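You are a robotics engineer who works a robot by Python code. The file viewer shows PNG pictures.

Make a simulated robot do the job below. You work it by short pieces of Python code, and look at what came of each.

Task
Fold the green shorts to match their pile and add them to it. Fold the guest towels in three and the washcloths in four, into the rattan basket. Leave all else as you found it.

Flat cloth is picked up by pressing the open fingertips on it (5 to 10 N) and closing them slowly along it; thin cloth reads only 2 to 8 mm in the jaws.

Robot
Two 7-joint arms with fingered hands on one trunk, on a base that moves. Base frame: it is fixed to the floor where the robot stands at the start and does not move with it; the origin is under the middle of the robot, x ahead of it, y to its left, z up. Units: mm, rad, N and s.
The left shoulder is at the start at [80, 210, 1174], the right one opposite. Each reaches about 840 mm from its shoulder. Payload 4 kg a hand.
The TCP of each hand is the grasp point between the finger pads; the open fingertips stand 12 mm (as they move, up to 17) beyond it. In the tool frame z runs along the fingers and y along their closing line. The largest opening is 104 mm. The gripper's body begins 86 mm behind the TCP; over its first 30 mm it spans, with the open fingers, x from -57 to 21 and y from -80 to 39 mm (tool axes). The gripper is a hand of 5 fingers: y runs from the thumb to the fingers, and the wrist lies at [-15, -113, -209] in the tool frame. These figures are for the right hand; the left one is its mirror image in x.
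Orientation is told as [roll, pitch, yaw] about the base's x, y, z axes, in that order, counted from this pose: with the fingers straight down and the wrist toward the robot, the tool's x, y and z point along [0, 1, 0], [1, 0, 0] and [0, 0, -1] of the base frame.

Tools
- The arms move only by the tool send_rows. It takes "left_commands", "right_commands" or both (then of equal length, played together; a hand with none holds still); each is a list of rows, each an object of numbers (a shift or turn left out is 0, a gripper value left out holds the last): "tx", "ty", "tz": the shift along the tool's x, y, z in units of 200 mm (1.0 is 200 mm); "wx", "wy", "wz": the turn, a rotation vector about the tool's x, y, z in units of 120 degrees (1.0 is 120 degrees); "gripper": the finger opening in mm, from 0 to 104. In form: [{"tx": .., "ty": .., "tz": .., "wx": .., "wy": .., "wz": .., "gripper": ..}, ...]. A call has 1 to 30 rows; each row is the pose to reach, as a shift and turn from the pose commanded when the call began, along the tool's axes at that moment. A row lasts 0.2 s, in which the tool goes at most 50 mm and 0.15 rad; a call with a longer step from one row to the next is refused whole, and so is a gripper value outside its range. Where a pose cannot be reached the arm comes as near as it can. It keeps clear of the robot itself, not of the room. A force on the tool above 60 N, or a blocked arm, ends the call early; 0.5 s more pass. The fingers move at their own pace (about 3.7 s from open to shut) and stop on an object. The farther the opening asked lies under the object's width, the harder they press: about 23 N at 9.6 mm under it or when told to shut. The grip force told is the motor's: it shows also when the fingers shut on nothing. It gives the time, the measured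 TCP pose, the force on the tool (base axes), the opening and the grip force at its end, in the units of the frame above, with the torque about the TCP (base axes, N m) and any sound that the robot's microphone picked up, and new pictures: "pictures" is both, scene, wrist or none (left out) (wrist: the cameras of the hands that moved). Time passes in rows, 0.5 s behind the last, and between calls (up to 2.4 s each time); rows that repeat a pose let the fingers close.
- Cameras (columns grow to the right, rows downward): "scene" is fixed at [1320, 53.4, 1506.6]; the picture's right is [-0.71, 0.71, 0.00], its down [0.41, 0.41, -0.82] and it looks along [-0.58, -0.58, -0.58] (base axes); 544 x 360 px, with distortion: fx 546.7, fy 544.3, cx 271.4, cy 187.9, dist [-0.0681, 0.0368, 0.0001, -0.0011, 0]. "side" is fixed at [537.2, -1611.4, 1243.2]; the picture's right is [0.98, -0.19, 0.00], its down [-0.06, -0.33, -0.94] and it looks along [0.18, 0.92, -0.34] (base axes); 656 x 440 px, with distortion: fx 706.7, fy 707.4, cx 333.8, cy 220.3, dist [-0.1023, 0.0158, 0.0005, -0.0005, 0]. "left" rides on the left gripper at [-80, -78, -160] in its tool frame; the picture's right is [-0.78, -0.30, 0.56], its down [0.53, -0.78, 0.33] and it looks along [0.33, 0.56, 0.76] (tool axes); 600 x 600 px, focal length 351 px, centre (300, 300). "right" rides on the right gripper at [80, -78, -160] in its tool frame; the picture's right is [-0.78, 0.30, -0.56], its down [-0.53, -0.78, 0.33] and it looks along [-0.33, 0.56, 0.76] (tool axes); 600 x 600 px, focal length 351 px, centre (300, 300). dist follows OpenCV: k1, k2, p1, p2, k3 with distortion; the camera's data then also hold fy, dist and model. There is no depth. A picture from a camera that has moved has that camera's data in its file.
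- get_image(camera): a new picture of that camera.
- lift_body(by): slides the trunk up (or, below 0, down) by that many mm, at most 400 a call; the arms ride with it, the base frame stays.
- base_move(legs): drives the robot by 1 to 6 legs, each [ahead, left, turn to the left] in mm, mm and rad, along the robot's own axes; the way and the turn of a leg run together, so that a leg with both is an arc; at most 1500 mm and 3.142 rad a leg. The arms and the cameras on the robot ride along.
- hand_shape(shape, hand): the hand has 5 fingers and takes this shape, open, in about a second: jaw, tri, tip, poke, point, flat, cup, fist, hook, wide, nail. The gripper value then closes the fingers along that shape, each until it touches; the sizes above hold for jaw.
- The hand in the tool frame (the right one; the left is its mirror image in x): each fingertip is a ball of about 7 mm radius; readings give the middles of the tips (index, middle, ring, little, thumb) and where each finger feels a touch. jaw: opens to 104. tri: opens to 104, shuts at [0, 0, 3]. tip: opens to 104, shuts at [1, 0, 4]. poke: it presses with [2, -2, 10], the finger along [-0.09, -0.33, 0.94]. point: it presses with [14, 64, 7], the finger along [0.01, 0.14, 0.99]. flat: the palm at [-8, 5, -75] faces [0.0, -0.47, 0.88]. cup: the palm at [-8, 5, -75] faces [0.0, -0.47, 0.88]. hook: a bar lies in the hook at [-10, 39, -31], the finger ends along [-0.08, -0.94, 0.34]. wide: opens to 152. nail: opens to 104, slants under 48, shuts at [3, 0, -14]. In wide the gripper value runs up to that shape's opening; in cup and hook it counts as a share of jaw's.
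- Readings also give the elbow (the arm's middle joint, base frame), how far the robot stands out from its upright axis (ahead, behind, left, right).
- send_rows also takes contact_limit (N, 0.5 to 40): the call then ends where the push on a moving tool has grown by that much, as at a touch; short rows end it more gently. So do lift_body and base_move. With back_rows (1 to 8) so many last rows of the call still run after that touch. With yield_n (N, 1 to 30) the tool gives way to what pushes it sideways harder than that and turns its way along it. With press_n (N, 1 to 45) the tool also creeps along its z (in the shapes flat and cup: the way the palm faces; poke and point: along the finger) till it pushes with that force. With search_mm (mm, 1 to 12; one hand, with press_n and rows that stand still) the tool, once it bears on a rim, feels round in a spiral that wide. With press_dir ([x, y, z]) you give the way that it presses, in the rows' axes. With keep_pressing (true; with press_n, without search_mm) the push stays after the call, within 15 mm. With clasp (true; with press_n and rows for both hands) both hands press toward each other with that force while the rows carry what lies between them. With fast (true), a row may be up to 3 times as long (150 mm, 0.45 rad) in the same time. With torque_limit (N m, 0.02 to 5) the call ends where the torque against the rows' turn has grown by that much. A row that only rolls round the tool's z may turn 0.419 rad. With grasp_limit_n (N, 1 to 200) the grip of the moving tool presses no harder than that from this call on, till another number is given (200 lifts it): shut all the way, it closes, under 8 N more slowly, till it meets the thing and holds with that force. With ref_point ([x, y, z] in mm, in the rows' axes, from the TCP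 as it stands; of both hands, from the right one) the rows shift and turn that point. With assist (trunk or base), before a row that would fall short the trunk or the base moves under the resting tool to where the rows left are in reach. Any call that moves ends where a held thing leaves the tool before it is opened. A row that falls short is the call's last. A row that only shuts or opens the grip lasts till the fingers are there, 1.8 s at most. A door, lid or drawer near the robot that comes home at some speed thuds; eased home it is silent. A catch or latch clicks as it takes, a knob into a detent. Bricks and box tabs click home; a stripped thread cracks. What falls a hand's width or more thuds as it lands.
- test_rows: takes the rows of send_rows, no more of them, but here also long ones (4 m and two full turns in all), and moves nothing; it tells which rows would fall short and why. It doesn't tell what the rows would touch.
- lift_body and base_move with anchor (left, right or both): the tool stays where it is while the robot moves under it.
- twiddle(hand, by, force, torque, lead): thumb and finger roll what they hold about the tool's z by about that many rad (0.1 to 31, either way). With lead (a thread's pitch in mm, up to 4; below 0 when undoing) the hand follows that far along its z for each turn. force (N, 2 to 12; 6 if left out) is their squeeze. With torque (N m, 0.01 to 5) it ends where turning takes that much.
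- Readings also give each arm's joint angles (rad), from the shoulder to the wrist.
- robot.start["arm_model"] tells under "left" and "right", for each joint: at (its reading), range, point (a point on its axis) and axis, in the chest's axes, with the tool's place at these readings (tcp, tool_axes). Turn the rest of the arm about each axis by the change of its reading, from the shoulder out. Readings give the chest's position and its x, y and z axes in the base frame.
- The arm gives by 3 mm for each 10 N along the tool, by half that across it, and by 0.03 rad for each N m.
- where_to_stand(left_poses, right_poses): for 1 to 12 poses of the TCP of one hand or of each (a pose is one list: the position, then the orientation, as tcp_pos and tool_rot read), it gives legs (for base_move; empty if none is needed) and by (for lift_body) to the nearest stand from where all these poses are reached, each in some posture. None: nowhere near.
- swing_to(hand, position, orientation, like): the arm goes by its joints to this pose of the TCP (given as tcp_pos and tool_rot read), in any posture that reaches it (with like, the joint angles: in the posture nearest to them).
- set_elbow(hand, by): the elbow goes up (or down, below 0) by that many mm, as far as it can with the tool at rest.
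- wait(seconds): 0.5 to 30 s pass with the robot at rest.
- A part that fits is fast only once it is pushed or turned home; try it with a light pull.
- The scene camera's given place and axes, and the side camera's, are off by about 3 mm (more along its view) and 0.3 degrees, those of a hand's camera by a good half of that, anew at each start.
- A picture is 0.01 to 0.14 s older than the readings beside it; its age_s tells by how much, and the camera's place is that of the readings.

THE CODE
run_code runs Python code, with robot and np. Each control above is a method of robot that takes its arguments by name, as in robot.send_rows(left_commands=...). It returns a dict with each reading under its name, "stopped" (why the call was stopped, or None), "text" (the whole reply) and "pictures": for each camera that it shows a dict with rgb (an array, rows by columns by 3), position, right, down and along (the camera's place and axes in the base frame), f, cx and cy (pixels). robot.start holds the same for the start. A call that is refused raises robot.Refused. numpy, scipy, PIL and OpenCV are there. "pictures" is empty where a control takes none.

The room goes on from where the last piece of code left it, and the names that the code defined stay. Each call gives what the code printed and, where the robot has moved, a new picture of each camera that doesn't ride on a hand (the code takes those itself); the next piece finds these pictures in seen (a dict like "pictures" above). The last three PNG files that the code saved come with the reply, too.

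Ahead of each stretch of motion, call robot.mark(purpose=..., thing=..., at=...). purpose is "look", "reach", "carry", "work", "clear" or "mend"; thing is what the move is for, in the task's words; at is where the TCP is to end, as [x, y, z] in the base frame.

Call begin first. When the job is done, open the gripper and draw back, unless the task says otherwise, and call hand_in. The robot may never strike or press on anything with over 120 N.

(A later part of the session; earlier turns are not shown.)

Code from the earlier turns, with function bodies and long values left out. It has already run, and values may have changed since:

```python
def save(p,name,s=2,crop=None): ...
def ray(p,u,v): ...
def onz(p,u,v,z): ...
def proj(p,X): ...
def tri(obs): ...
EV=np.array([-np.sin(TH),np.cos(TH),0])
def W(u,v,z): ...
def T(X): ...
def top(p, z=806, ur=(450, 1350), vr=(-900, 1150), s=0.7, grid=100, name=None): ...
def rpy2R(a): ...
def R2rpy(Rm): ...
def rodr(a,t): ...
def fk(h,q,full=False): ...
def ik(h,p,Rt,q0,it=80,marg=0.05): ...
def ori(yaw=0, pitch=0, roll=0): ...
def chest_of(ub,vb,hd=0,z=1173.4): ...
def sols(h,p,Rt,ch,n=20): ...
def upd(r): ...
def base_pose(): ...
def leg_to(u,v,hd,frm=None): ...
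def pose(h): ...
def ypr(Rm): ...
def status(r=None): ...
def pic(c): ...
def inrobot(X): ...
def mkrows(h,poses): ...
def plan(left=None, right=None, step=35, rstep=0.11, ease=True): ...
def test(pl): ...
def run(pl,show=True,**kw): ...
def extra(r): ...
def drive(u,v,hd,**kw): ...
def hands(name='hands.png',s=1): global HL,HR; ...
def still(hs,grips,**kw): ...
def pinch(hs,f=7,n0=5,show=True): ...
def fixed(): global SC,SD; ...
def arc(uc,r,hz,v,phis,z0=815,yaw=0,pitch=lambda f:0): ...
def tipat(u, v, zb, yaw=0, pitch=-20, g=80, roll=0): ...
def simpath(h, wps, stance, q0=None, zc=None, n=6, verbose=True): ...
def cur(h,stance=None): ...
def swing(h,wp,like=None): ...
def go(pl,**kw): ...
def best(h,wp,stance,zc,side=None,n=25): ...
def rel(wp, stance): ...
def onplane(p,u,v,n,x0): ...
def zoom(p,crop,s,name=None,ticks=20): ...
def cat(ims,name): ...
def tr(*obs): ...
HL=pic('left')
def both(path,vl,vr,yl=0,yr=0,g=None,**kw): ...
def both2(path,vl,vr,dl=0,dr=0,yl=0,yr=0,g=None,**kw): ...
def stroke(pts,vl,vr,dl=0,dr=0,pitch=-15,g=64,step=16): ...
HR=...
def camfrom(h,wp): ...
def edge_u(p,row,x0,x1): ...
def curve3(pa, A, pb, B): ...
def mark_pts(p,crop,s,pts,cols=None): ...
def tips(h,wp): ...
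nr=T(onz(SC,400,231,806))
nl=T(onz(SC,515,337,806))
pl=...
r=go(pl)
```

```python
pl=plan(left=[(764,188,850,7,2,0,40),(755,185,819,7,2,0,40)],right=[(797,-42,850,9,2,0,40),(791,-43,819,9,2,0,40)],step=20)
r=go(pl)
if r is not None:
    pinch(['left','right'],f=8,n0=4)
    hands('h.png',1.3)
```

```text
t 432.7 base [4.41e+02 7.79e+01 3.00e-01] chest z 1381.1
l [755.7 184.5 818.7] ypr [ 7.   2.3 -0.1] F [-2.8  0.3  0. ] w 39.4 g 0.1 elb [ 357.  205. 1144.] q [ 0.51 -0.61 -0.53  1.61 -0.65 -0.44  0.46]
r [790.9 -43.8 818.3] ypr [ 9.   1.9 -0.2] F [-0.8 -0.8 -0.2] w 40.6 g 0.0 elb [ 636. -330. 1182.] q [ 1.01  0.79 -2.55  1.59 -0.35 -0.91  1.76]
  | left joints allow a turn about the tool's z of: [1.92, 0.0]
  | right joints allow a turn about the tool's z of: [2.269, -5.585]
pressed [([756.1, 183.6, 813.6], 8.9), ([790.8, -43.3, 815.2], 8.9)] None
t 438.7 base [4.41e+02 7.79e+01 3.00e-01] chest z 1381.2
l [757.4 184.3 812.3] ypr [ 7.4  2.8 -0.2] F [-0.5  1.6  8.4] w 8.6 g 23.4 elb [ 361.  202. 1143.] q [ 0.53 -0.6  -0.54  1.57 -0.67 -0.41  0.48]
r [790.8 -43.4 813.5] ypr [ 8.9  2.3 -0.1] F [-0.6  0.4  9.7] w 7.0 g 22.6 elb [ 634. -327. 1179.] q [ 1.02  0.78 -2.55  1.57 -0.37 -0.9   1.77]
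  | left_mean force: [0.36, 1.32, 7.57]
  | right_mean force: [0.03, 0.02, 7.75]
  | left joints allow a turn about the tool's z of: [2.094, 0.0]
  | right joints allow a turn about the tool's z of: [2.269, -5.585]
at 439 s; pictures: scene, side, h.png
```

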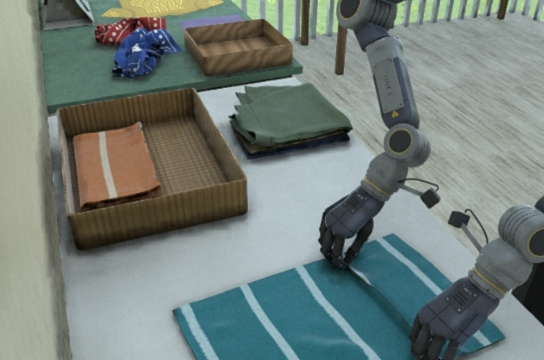

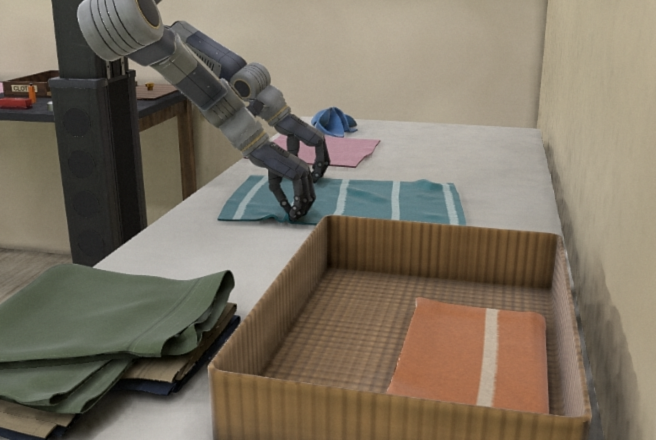

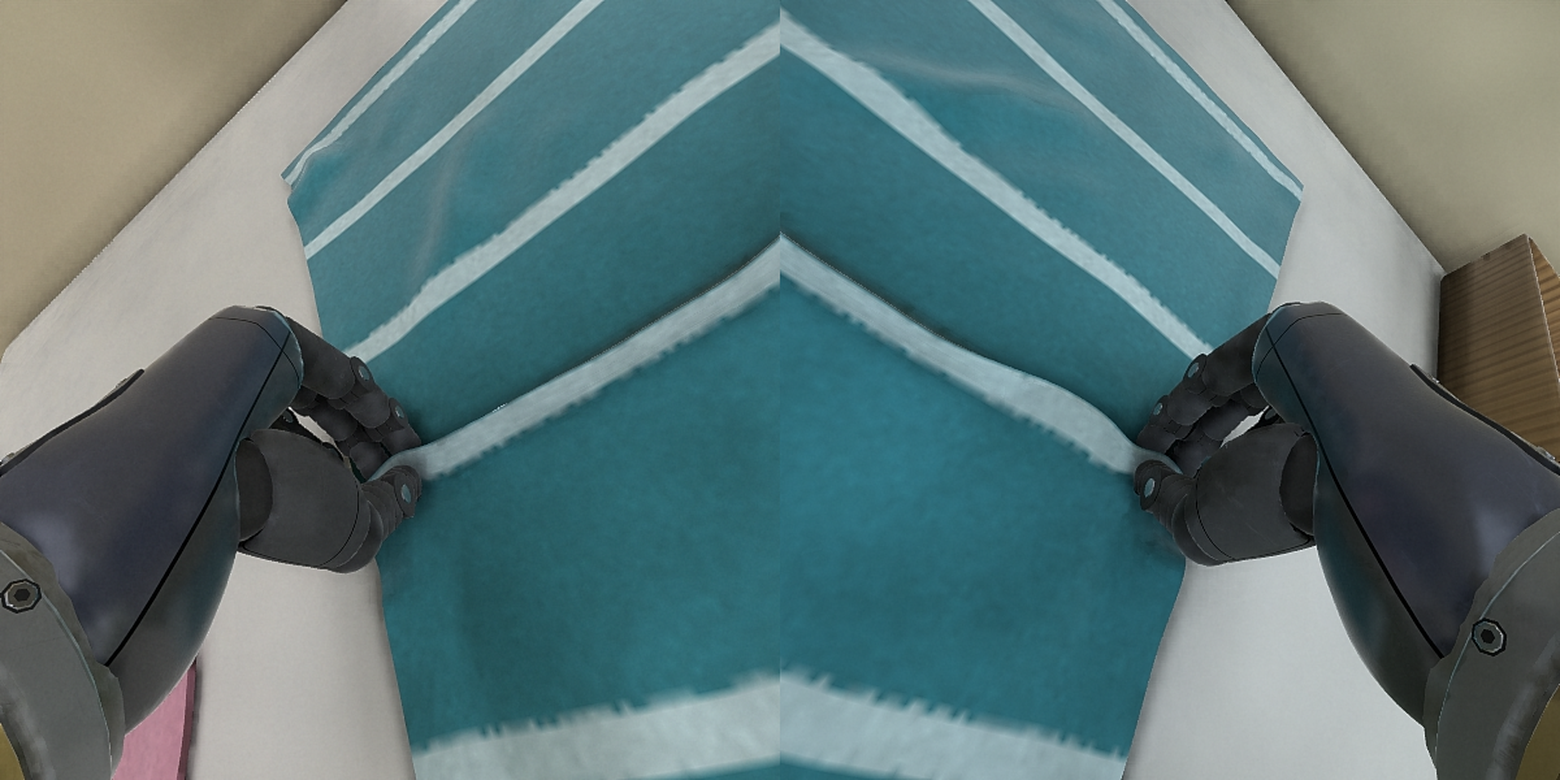

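```python
robot.mark(purpose='carry',thing='teal guest towel',at=[float(x) for x in W(1047,-526,1145)])
pl=plan(left=[(766,184,880,6,4,0),(815,178,1040,4,11,0),(920,170,1185,1,17,0),(1006,163,1258,0,20,0)],
        right=[(797,-45,880,8,4,0),(833,-53,1040,5,11,0),(925,-61,1185,1,17,0),(1006,-68,1258,0,20,0)],step=30)
r=go(pl)
fixed(); hands('h.png',1.3)
```

```text
t 443.2 base [4.41e+02 7.79e+01 3.00e-01] chest z 1381.6
l [1009.5  163.7 1250.8] ypr [ 0.2 19.4 -0.1] F [-0.7  1.5 -1.5] w 4.7 g 23.0 elb [ 740.  357. 1186.] q [ 0.25  0.91 -0.77  1.86  0.11 -1.67  0.64]
r [1008.1  -67.4 1254.7] ypr [ 0.1 19.9 -0.3] F [-1.   0.3 -2.4] w 7.0 g 23.0 elb [ 724. -356. 1349.] q [ 0.78  1.48 -1.38  1.94  0.65 -1.35  1.15]
  | left joints allow a turn about the tool's z of: [3.665, -0.698]
  | right joints allow a turn about the tool's z of: [2.094, -3.665]
at 443 s; pictures: scene, side, h.png
```

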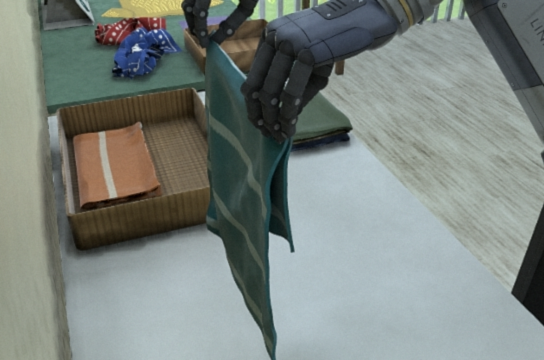

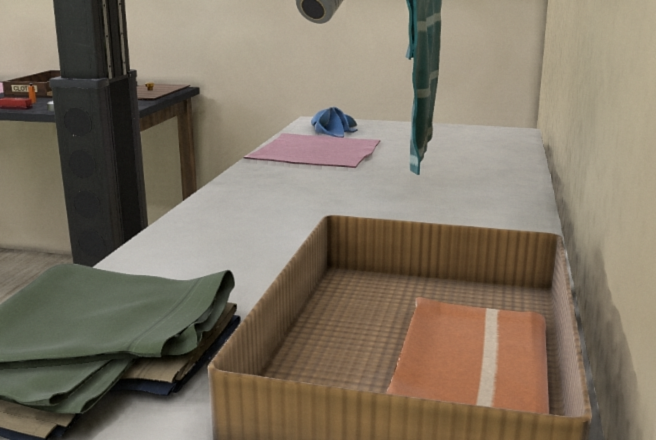

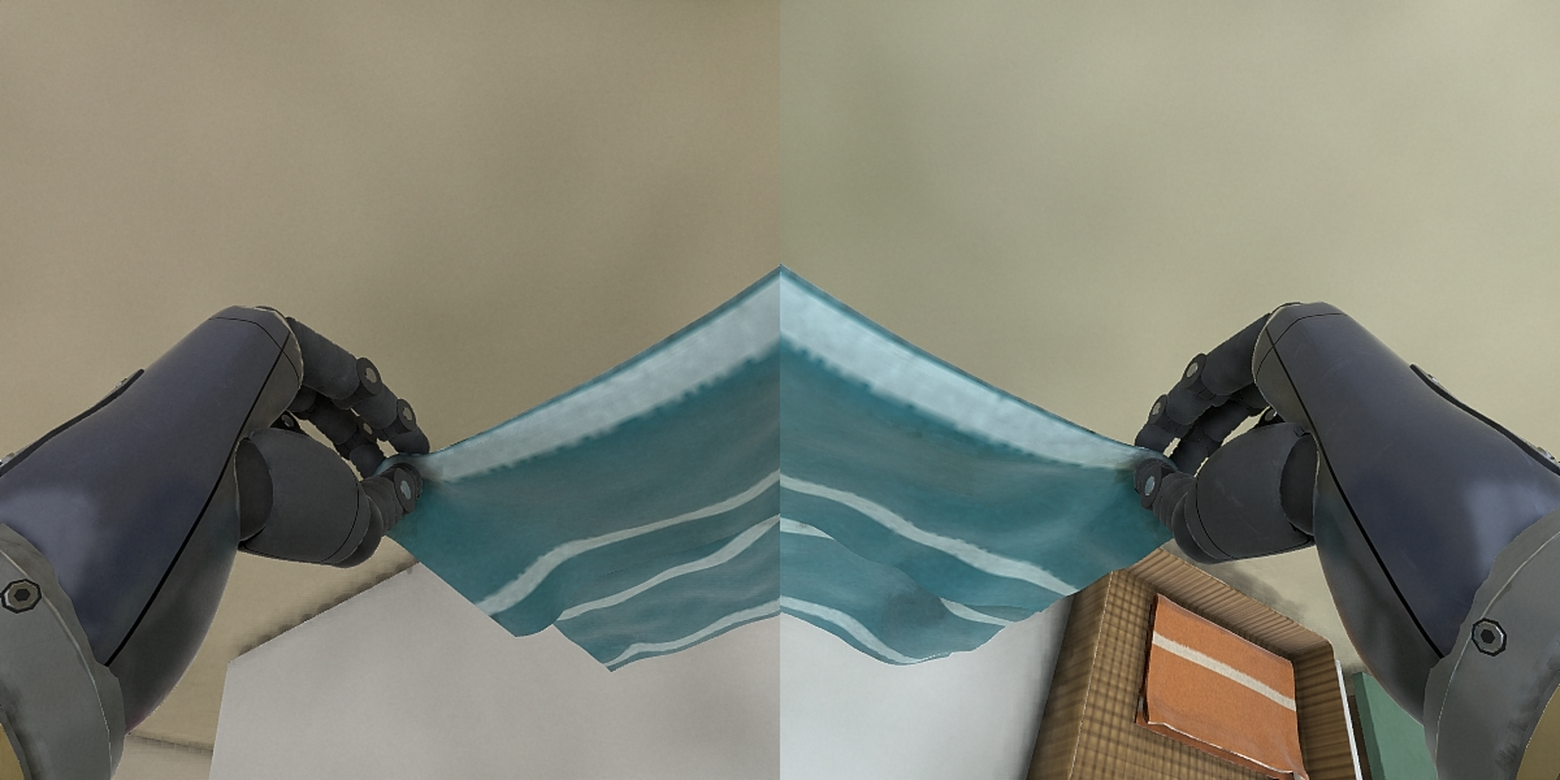

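```python
b=T(onplane(SD,417,174,EV,W(0,-92,0))); print(b.round())
if b[2]>908:
    drive(460,-495,0)
    fixed()
    cat([zoom(SC,(40,0,330,260),3),zoom(SD,(330,0,620,400),2)],'z.png')
```

```text
[1027.  -92.  918.]
t 449.1 base [ 4.652e+02 -5.057e+02  2.000e-01] chest z 1381.6
l [1030.7 -417.6 1250.4] ypr [ 0.1 19.4  0.1] F [-0.2  2.  -0.1] w 4.7 g 23.1 elb [ 761. -220. 1186.] q [ 0.25  0.91 -0.77  1.87  0.11 -1.67  0.64]
r [1029.1 -648.4 1254.3] ypr [-0.  19.9 -0.1] F [-0.2 -0.4 -0.2] w 7.0 g 23.4 elb [ 747. -934. 1349.] q [ 0.78  1.48 -1.38  1.94  0.65 -1.36  1.15]
at 449 s; pictures: scene, side, z.png
```

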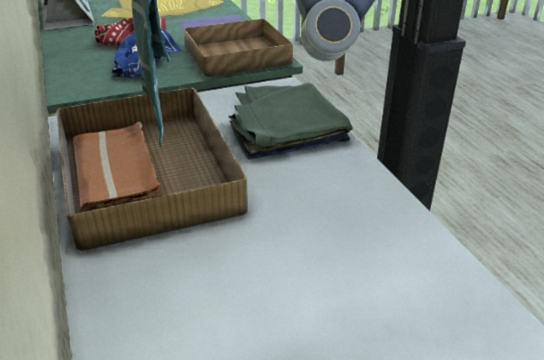

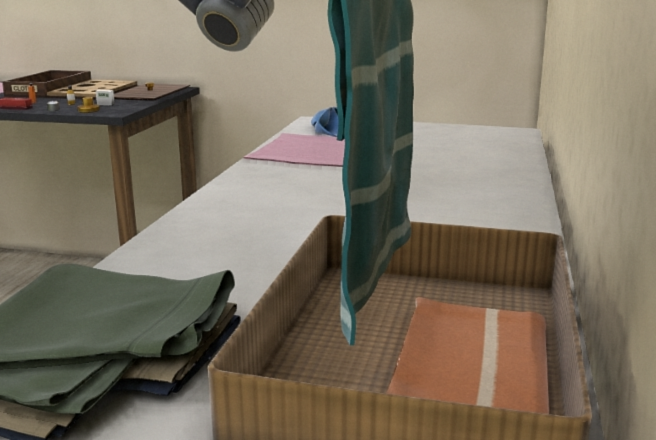

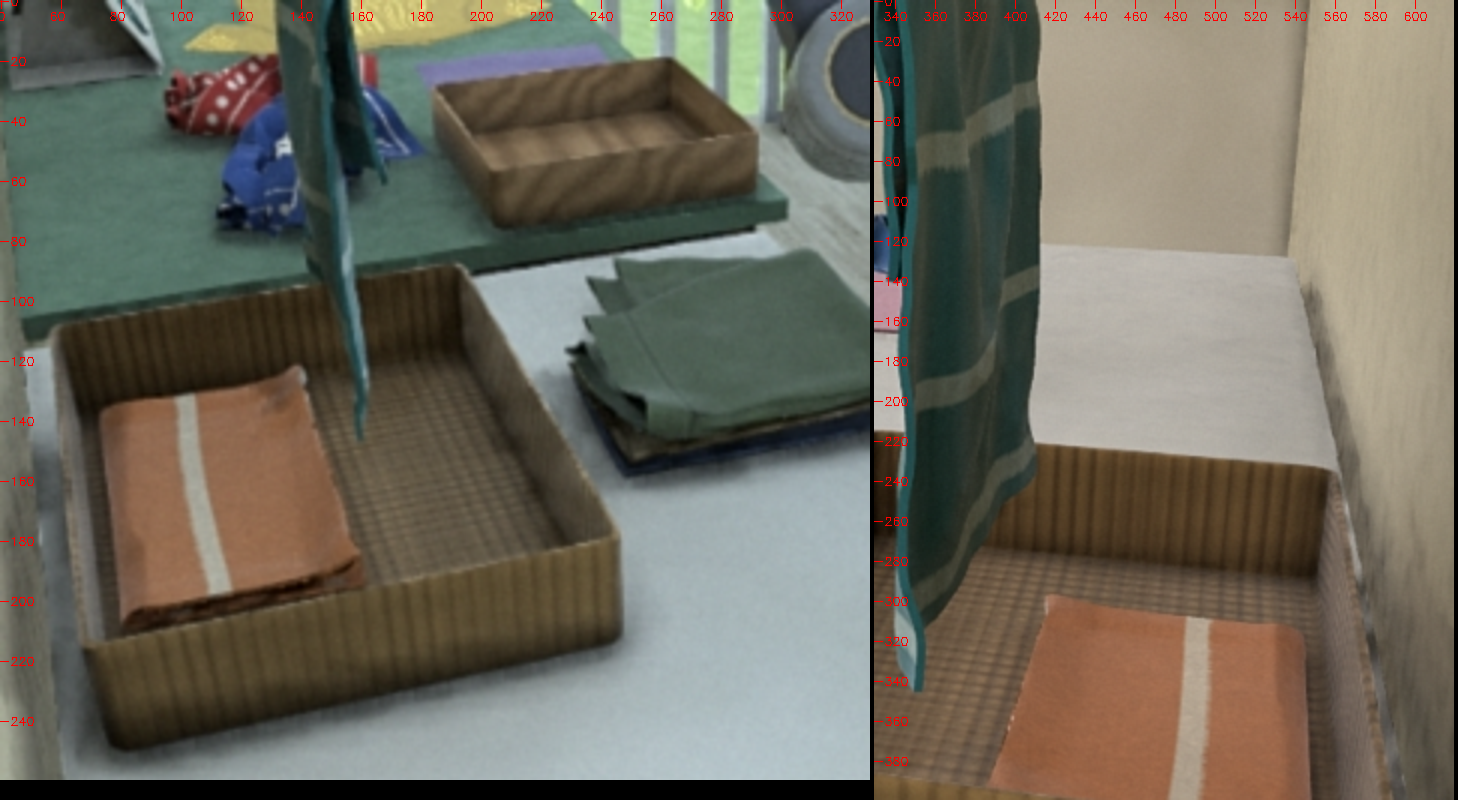

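```python
print('hem L',tr((SC,160,146),(SD,409,240)),'hem R',tr((SC,143,88),(SD,352,345)))
print('hem R plane',T(onplane(SD,352,345,EV,W(0,-676,0))).round(),'flap R',T(onplane(SD,340,140,EV,W(0,-676,0))).round())
print('orange',tr((SC,140,123),(SD,387,395)),tr((SC,160,184),(SD,417,297)),tr((SC,80,203),(SD,543,315)))
hands('h.png',1.3)
```

```text
hem L ([1056.0, -401.0, 918.0], [0.8, 0.8]) hem R ([1044.0, -688.0, 924.0], [1.2, 1.2])
hem R plane [1043. -676.  917.] flap R [1031. -676. 1109.]
orange ([1070.0, -648.0, 849.0], [2.9, 2.9]) ([1068.0, -387.0, 833.0], [0.4, 0.4]) ([1235.0, -387.0, 825.0], [2.2, 2.2])
at 451 s; pictures: h.png
```

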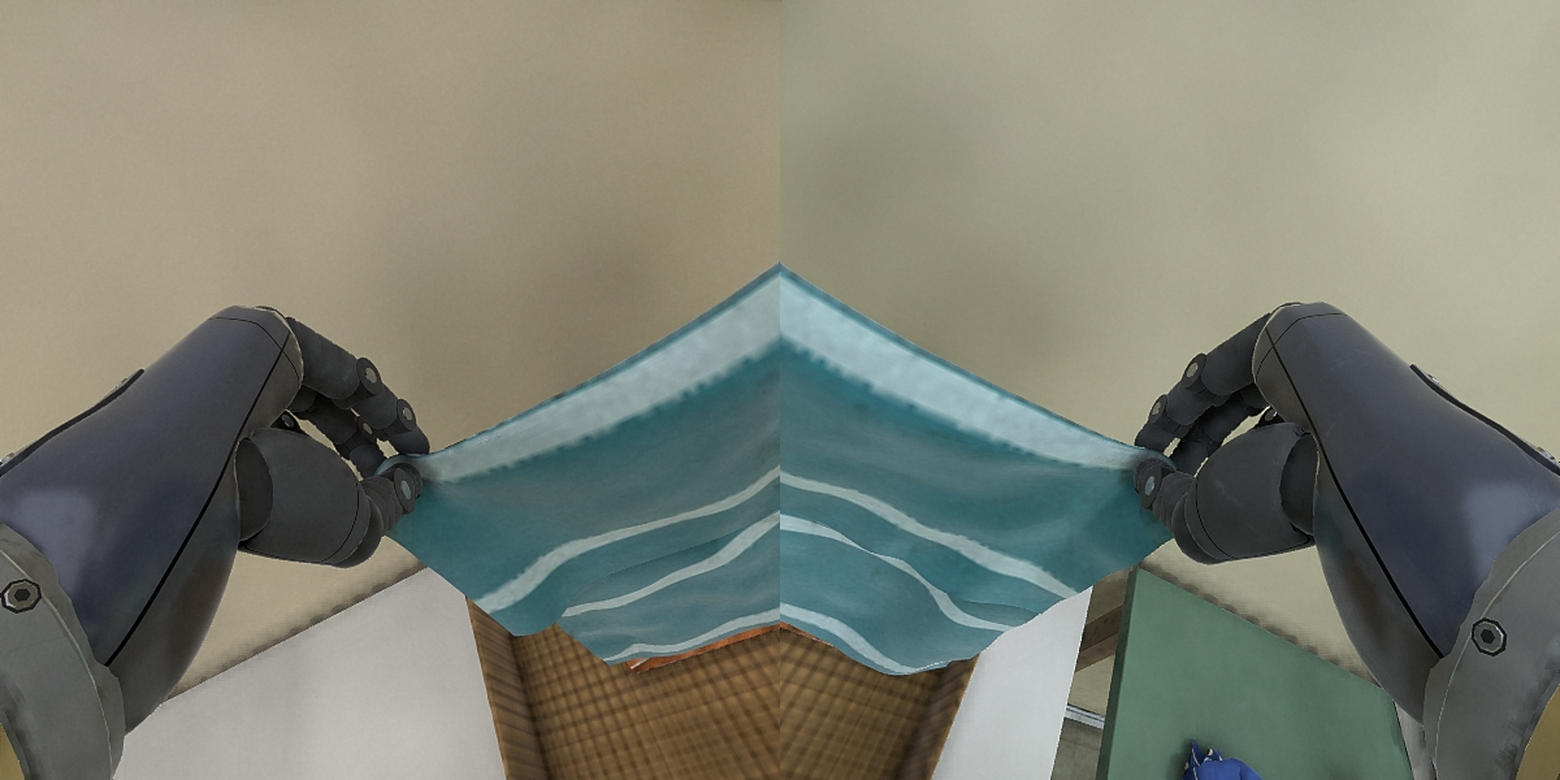

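```python
r=upd(robot.lift_body(by=-58)); status(r)
VL,VR=-409,-640
pl=both2([(1048,1182,20),(1054,1162,20),(1075,1150,21),(1138,1120,23)],VL,VR,dl=-3,dr=3,step=13)
r=go(pl)
fixed()
cat([zoom(SC,(40,0,260,240),3.4),zoom(SD,(340,100,620,440),2.4)],'z.png')
```

```text
t 452.2 base [ 4.652e+02 -5.052e+02  2.000e-01] chest z 1323.8
l [1030.3 -415.  1192.9] ypr [ 0.2 19.5 -0.1] F [-1.1  1.9 -1.6] w 4.7 g 22.8 elb [ 762. -221. 1129.] q [ 0.25  0.91 -0.77  1.86  0.11 -1.67  0.64]
r [1029.  -645.5 1196.6] ypr [ 0.1 19.9 -0.3] F [-1.8 -1.6 -0.6] w 7.0 g 22.7 elb [ 745. -935. 1291.] q [ 0.78  1.47 -1.38  1.94  0.65 -1.35  1.15]
t 456.1 base [ 4.652e+02 -5.052e+02  2.000e-01] chest z 1323.3
l [1135.5 -409.5 1119.9] ypr [-0.  22.8  0.2] F [-0.8  4.5 -0.7] w 4.7 g 22.9 elb [ 751. -224. 1116.] q [ 0.24  0.86 -0.78  1.47  0.03 -1.2   0.63]
r [1141.6 -639.7 1119.9] ypr [-0.1 23.3  0.1] F [-0.9 -0.2 -1.3] w 7.0 g 23.3 elb [ 772. -896. 1250.] q [ 0.62  1.33 -1.5   1.5   0.42 -1.    1.13]
  | left joints allow a turn about the tool's z of: [2.443, -2.094]
  | right joints allow a turn about the tool's z of: [2.269, -0.698]
at 456 s; pictures: scene, side, z.png
```

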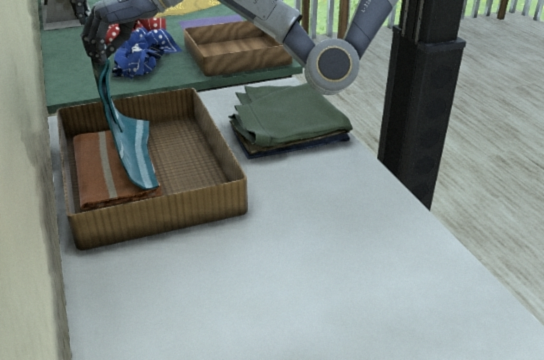

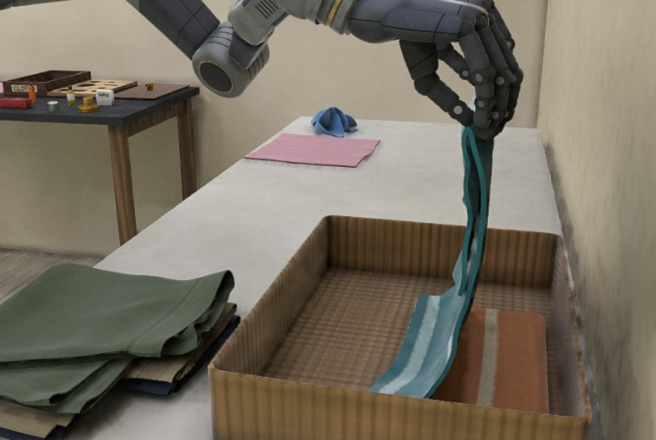

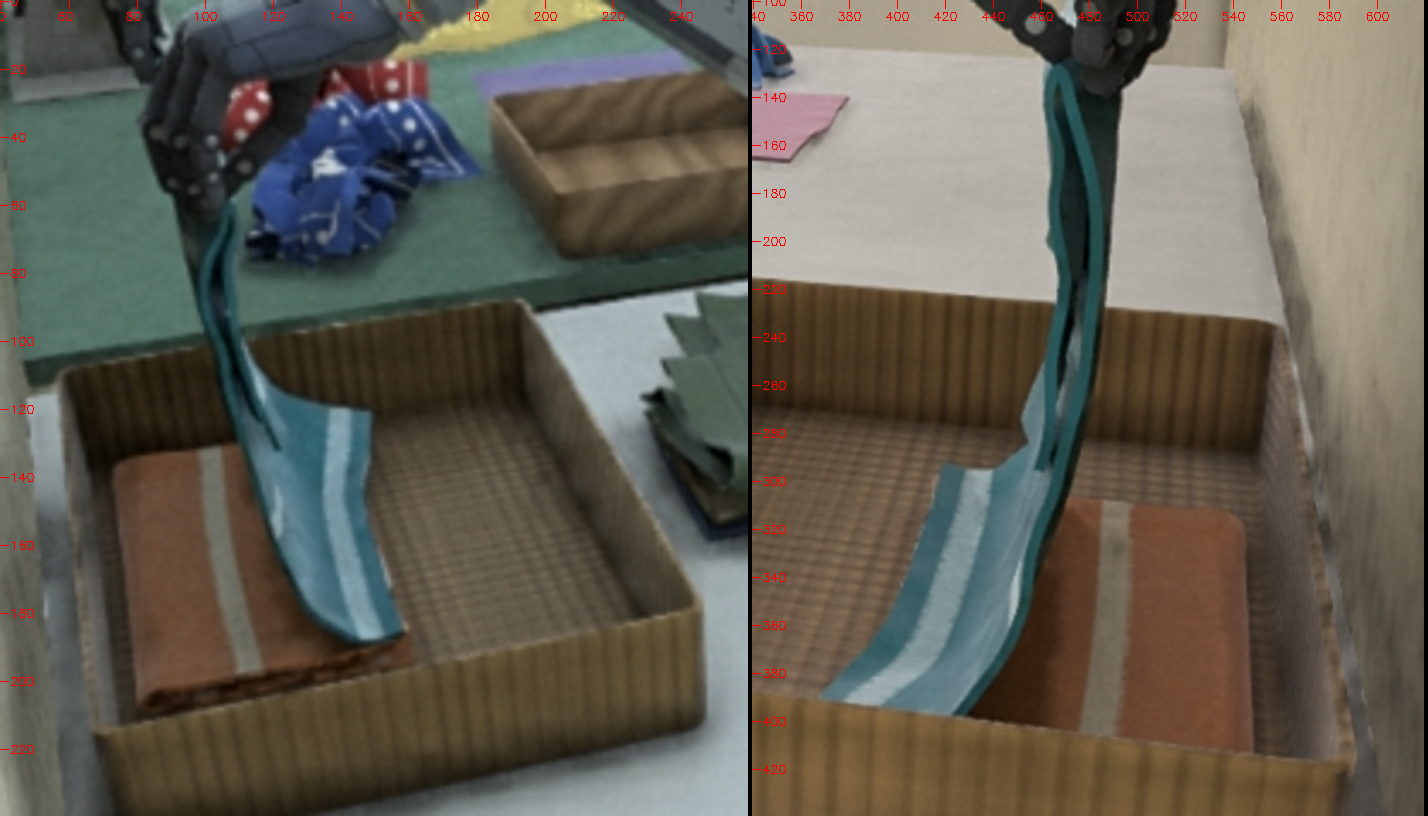

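```python
print('hem L',tr((SC,158,186),(SD,419,292)),'hem R',T(onz(SC,149,121,838)).round())
pl=plan(left=[(1197,VL,1074,0,24,0),(1231,VL,1030,0,26,0),(1243,VL,996,0,27,0)],right=[(1212,VR,1076,0,24,0),(1244,VR,1033,0,26,0),(1251,VR,998,0,27,0)],step=15)
r=go(pl)
fixed()
cat([zoom(SC,(40,0,260,240),3.4),zoom(SD,(340,100,620,440),2.4)],'z.png')
```

```text
hem L ([1072.0, -378.0, 836.0], [1.8, 1.8]) hem R [1042. -673.  838.]
t 460.4 base [ 4.652e+02 -5.052e+02  2.000e-01] chest z 1322.7
l [1243.6 -409.3  996.2] ypr [ 0.1 27.2 -0.4] F [ 1.5  2.  -0.3] w 4.7 g 23.0 elb [ 773. -261. 1130.] q [ 0.07  0.92 -0.76  0.75 -0.16 -0.56  0.85]
r [1250.2 -640.   998. ] ypr [ 0.1 26.6 -0.3] F [-1.1 -0.3 -0.9] w 6.6 g 22.5 elb [ 802. -811. 1201.] q [ 0.3   1.16 -1.49  0.77  0.16 -0.52  1.23]
  | left joints allow a turn about the tool's z of: [0.349, -0.873]
  | right joints allow a turn about the tool's z of: [1.047, -0.349]
at 460 s; pictures: scene, side, z.png
```

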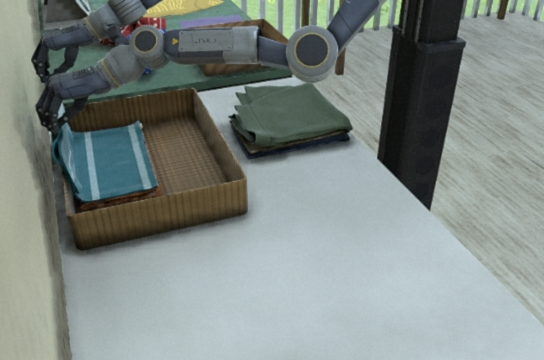

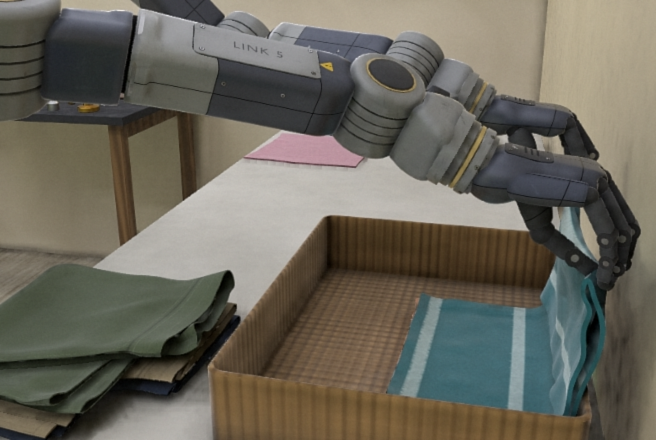

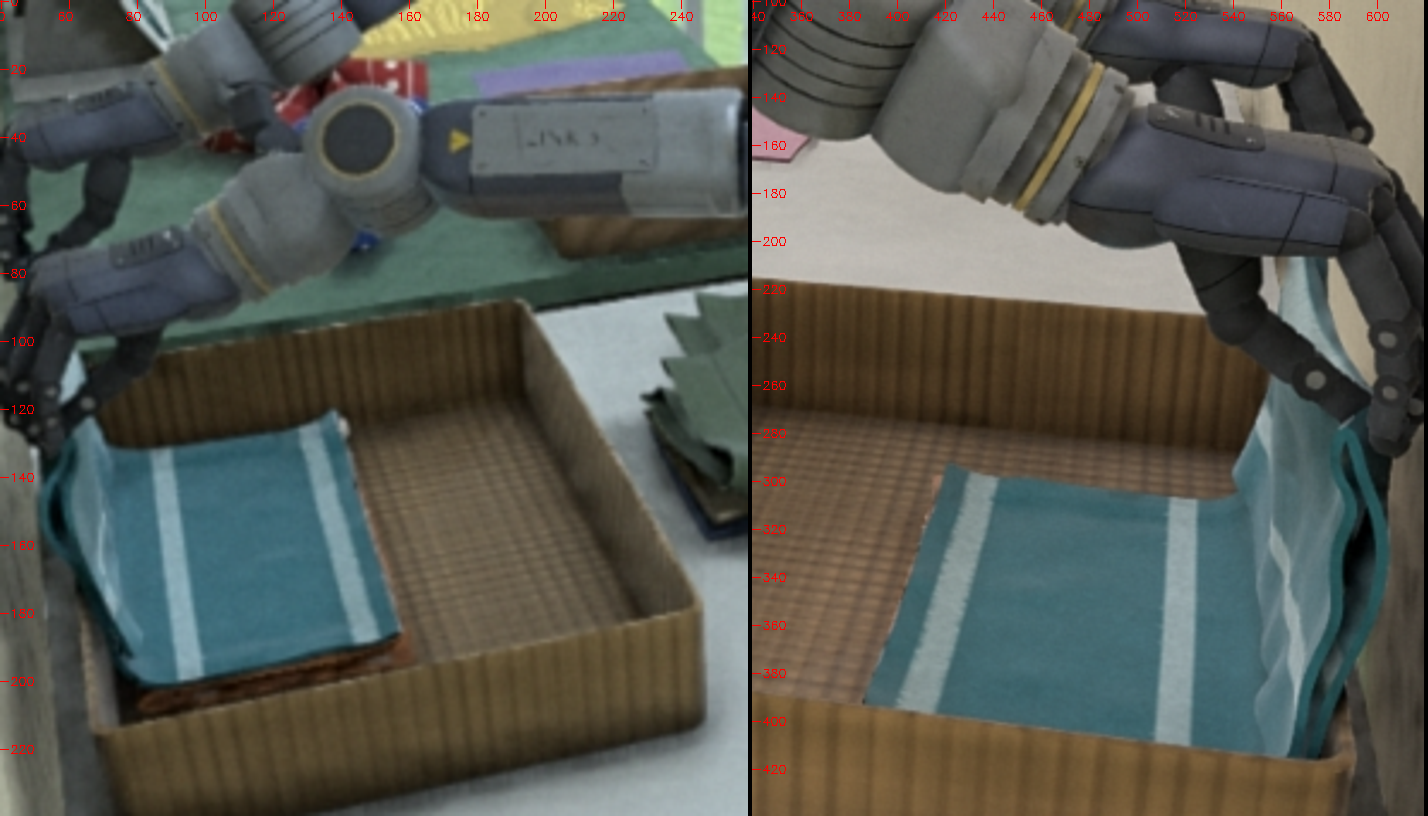

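```python
robot.mark(purpose='work',thing='teal guest towel',at=[float(x) for x in W(1081,-525,856)])
pl=both([(1240,984,27),(1217,977,26),(1168,958,24),(1120,917,22),(1093,879,21),(1081,857,24)],VL,VR,step=17)
r=go(pl)
fixed(); hands('h.png',1.3)
cat([zoom(SC,(40,0,260,240),3.4),zoom(SD,(340,100,620,440),2.4)],'z.png')
```

```text
t 463.9 base [ 4.652e+02 -5.052e+02  2.000e-01] chest z 1323.7
l [1079.6 -408.4  857. ] ypr [-0.2 23.6  0.2] F [-0.1  1.9 -0.8] w 4.7 g 22.9 elb [ 625. -253. 1037.] q [ 0.27  0.34 -0.82  1.15 -0.6  -0.55  1.  ]
r [1080.6 -639.8  857.3] ypr [-0.  23.8  0.2] F [-0.9 -0.1  0.2] w 6.6 g 22.7 elb [ 679. -850. 1093.] q [ 0.71  0.69 -1.68  1.2  -0.45 -0.65  1.49]
  | left joints allow a turn about the tool's z of: [1.222, -2.094]
  | right joints allow a turn about the tool's z of: [2.443, -2.967]
at 464 s; pictures: scene, side, h.png, z.png
```

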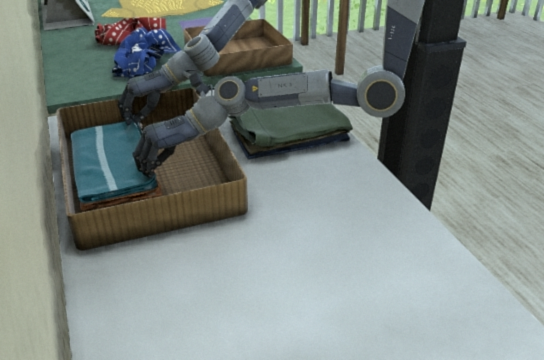

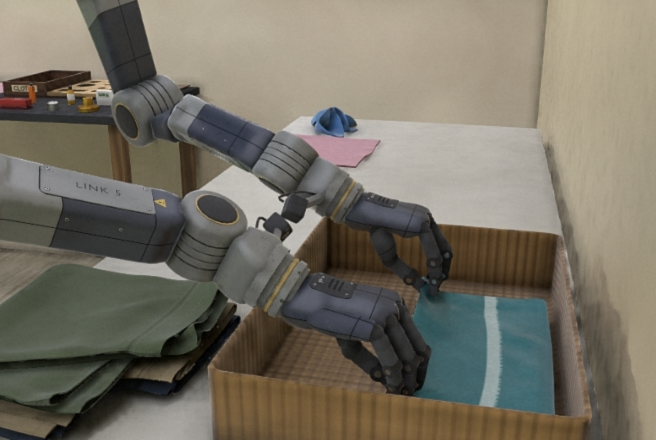

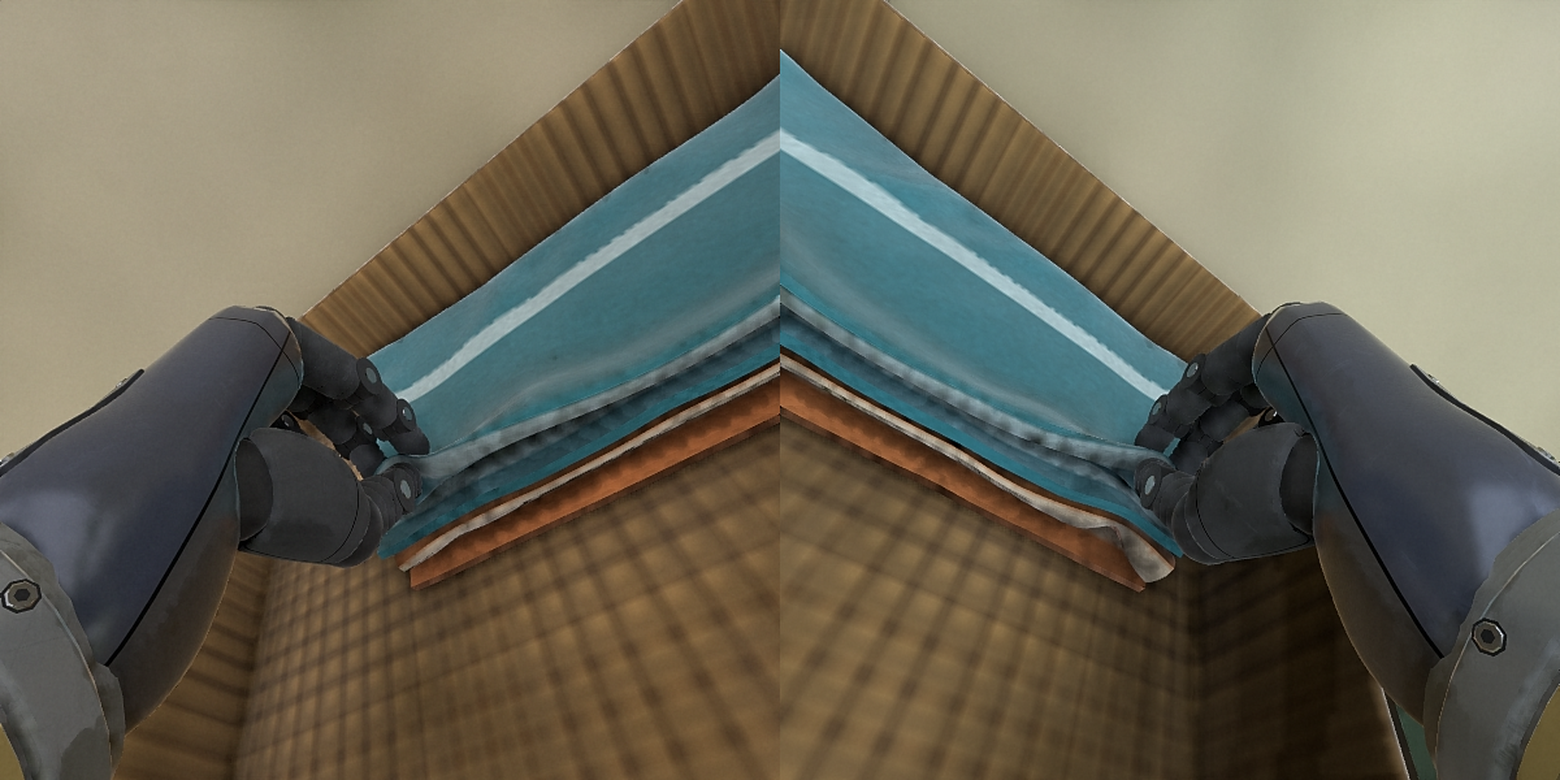

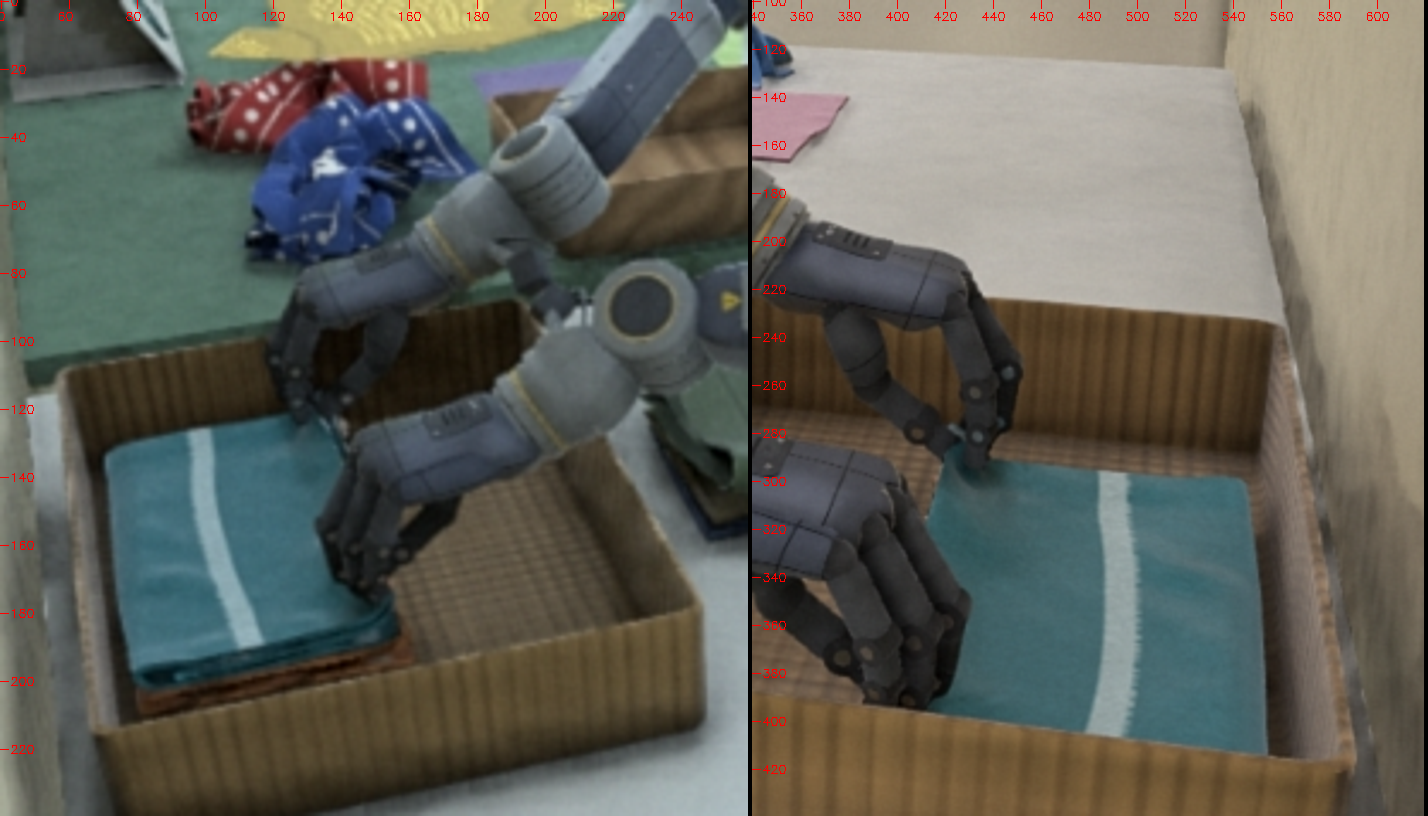

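```python
robot.mark(purpose='clear',thing='teal guest towel',at=[float(x) for x in W(880,-505,1000)])
r=still(['left','right'],[12,18,24]); 
pl=plan(left=[(1073,VL,867,0,24,0,26),(1061,VL,895,0,20,0,30),(1035,-405,955,0,12,0,40),(960,-397,995,0,5,0,40),(880,-390,1000,0,2,0,40)],
        right=[(1073,VR,867,0,24,0,26),(1061,VR,895,0,20,0,30),(1035,-636,955,0,12,0,40),(960,-628,995,0,5,0,40),(880,-620,1000,0,2,0,40)],step=26)
r=go(pl)
fixed(); hands('h.png',1.3)
cat([zoom(SC,(40,70,260,260),3.4),zoom(SD,(300,200,620,440),2.6)],'z.png')
```

```text
t 468.6 base [ 4.652e+02 -5.052e+02  2.000e-01] chest z 1323.5
l [ 880.4 -389.9  999. ] ypr [-0.   2.4  0.1] F [ 0.1  2.2 -0.4] w 39.8 g 0.2 elb [ 536. -278. 1023.] q [ 0.49  0.04 -0.88  2.12 -0.22 -1.5   0.34]
r [ 880.4 -620.3 1000.4] ypr [-0.1  1.9  0.2] F [-1.6 -0.4  0.8] w 39.4 g 0.1 elb [ 675. -919. 1148.] q [ 0.94  0.93 -1.82  2.14  0.26 -1.48  1.21]
  | left joints allow a turn about the tool's z of: [4.189, -0.698]
  | right joints allow a turn about the tool's z of: [1.571, -1.047]
at 469 s; pictures: scene, side, h.png, z.png
```

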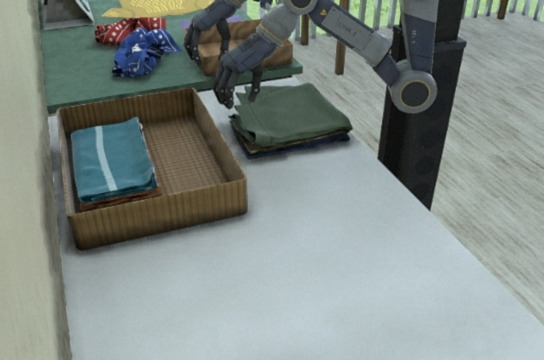

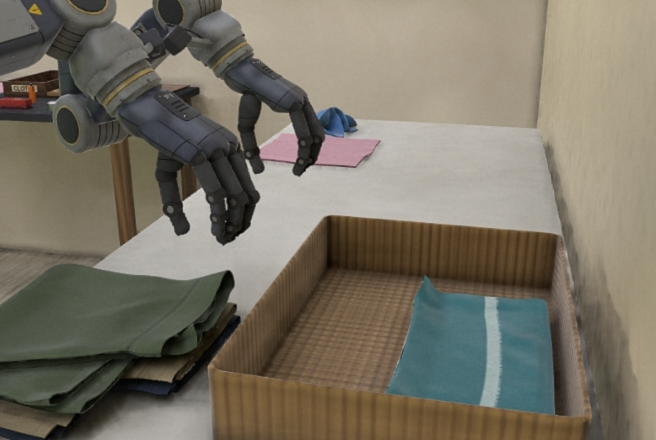

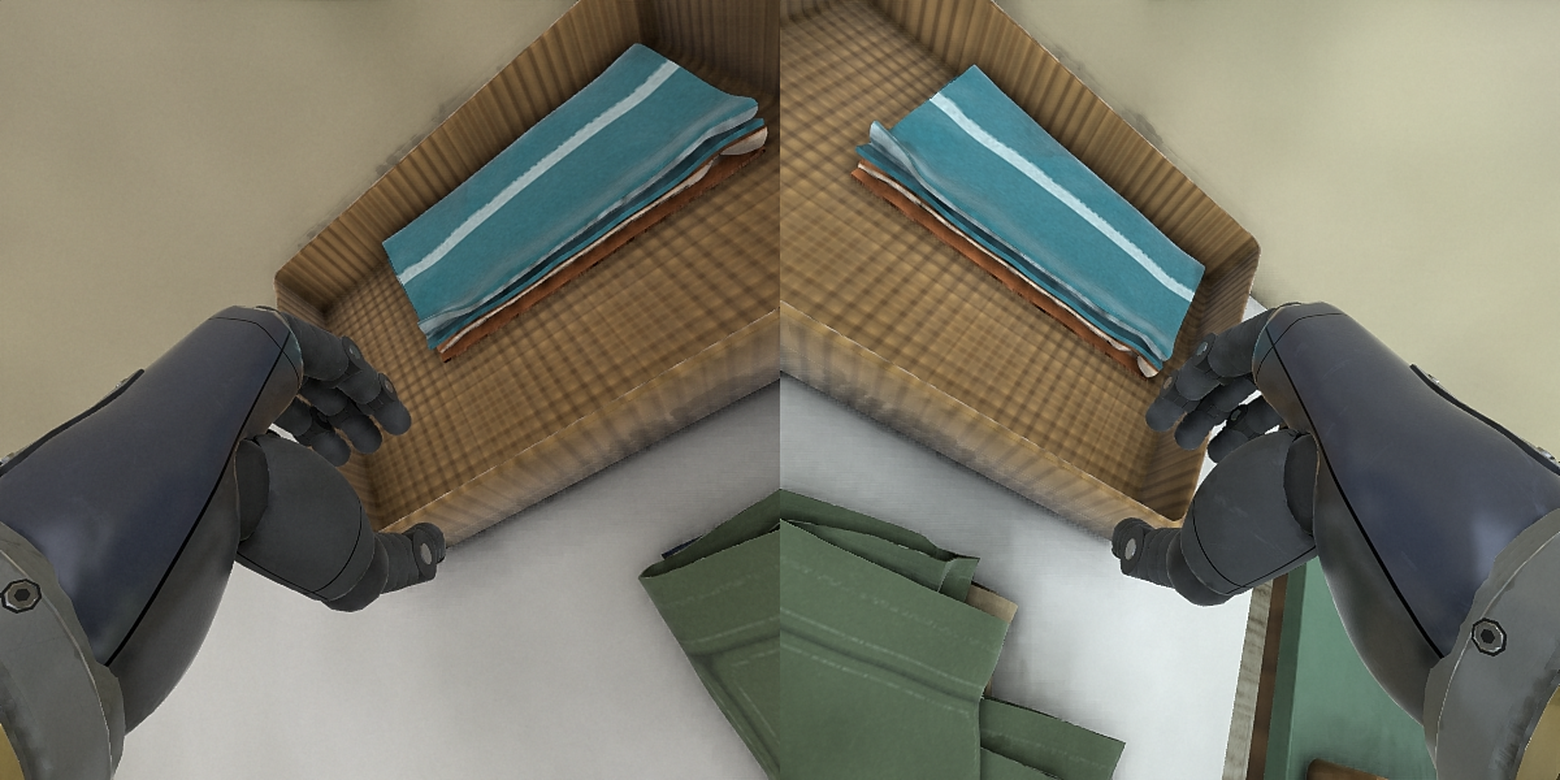

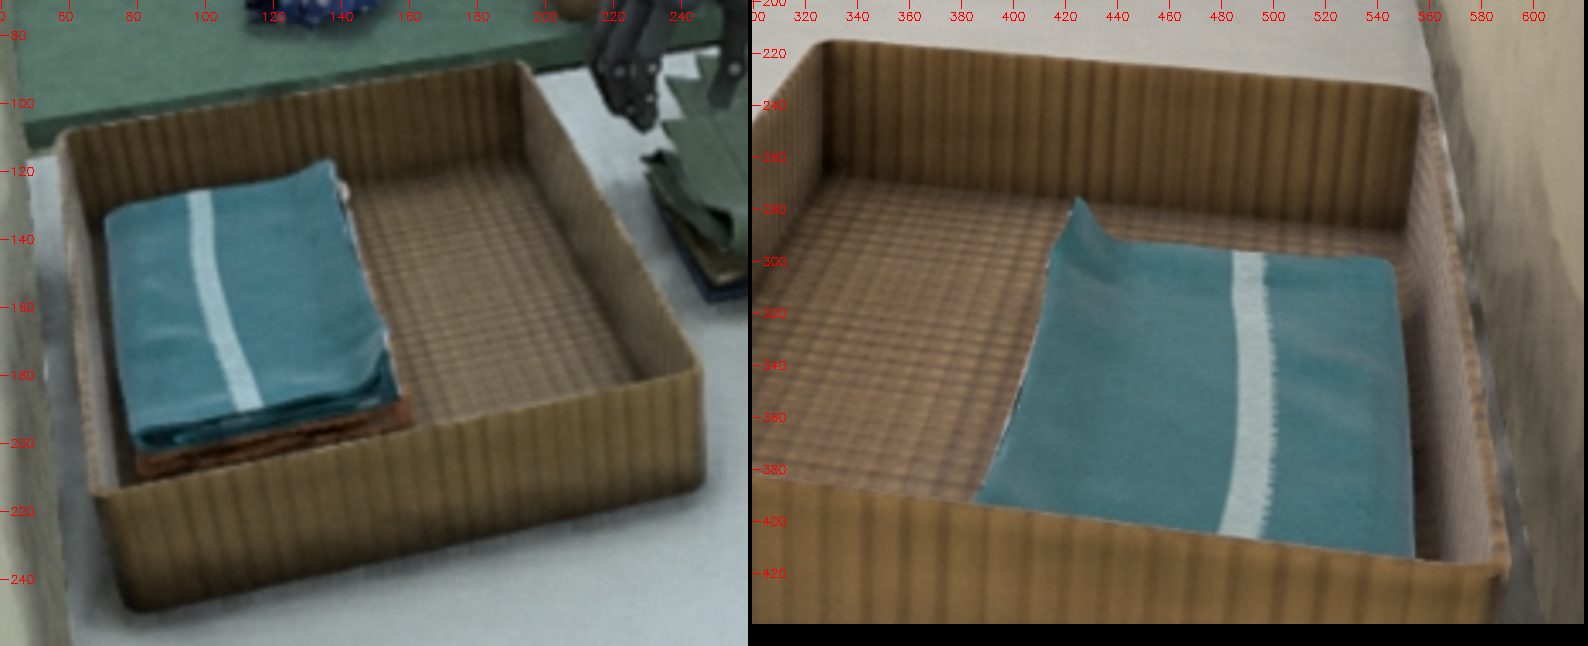

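```python
BL,BR=HL,HR
cat([top(BL,808,(880,1280),(-740,-230),1.6,20),top(BR,808,(880,1280),(-740,-230),1.6,20)],'z.png')
print('orange near corners',tr((BL,342,277),(BR,55,134)),tr((BL,590,113),(BR,273,281)))
print('teal tip',tr((BL,324,246),(BR,73,93),(SD,425,275)))
SD0=seen['side']
print([T(onz(SD,*p,806)).round().tolist() for p in [(244,157),(355,166),(380,139),(282,133)]])
```

```text
orange near corners ([1049.0, -384.0, 831.0], [1.2, 1.2]) ([995.0, -621.0, 899.0], [3.4, 3.4])
teal tip ([1076.0, -385.0, 864.0], [4.2, 3.6, 1.6])
[[544.0, 355.0, 806.0], [828.0, 337.0, 806.0], [836.0, 628.0, 806.0], [553.0, 635.0, 806.0]]
at 469 s; pictures: z.png
```

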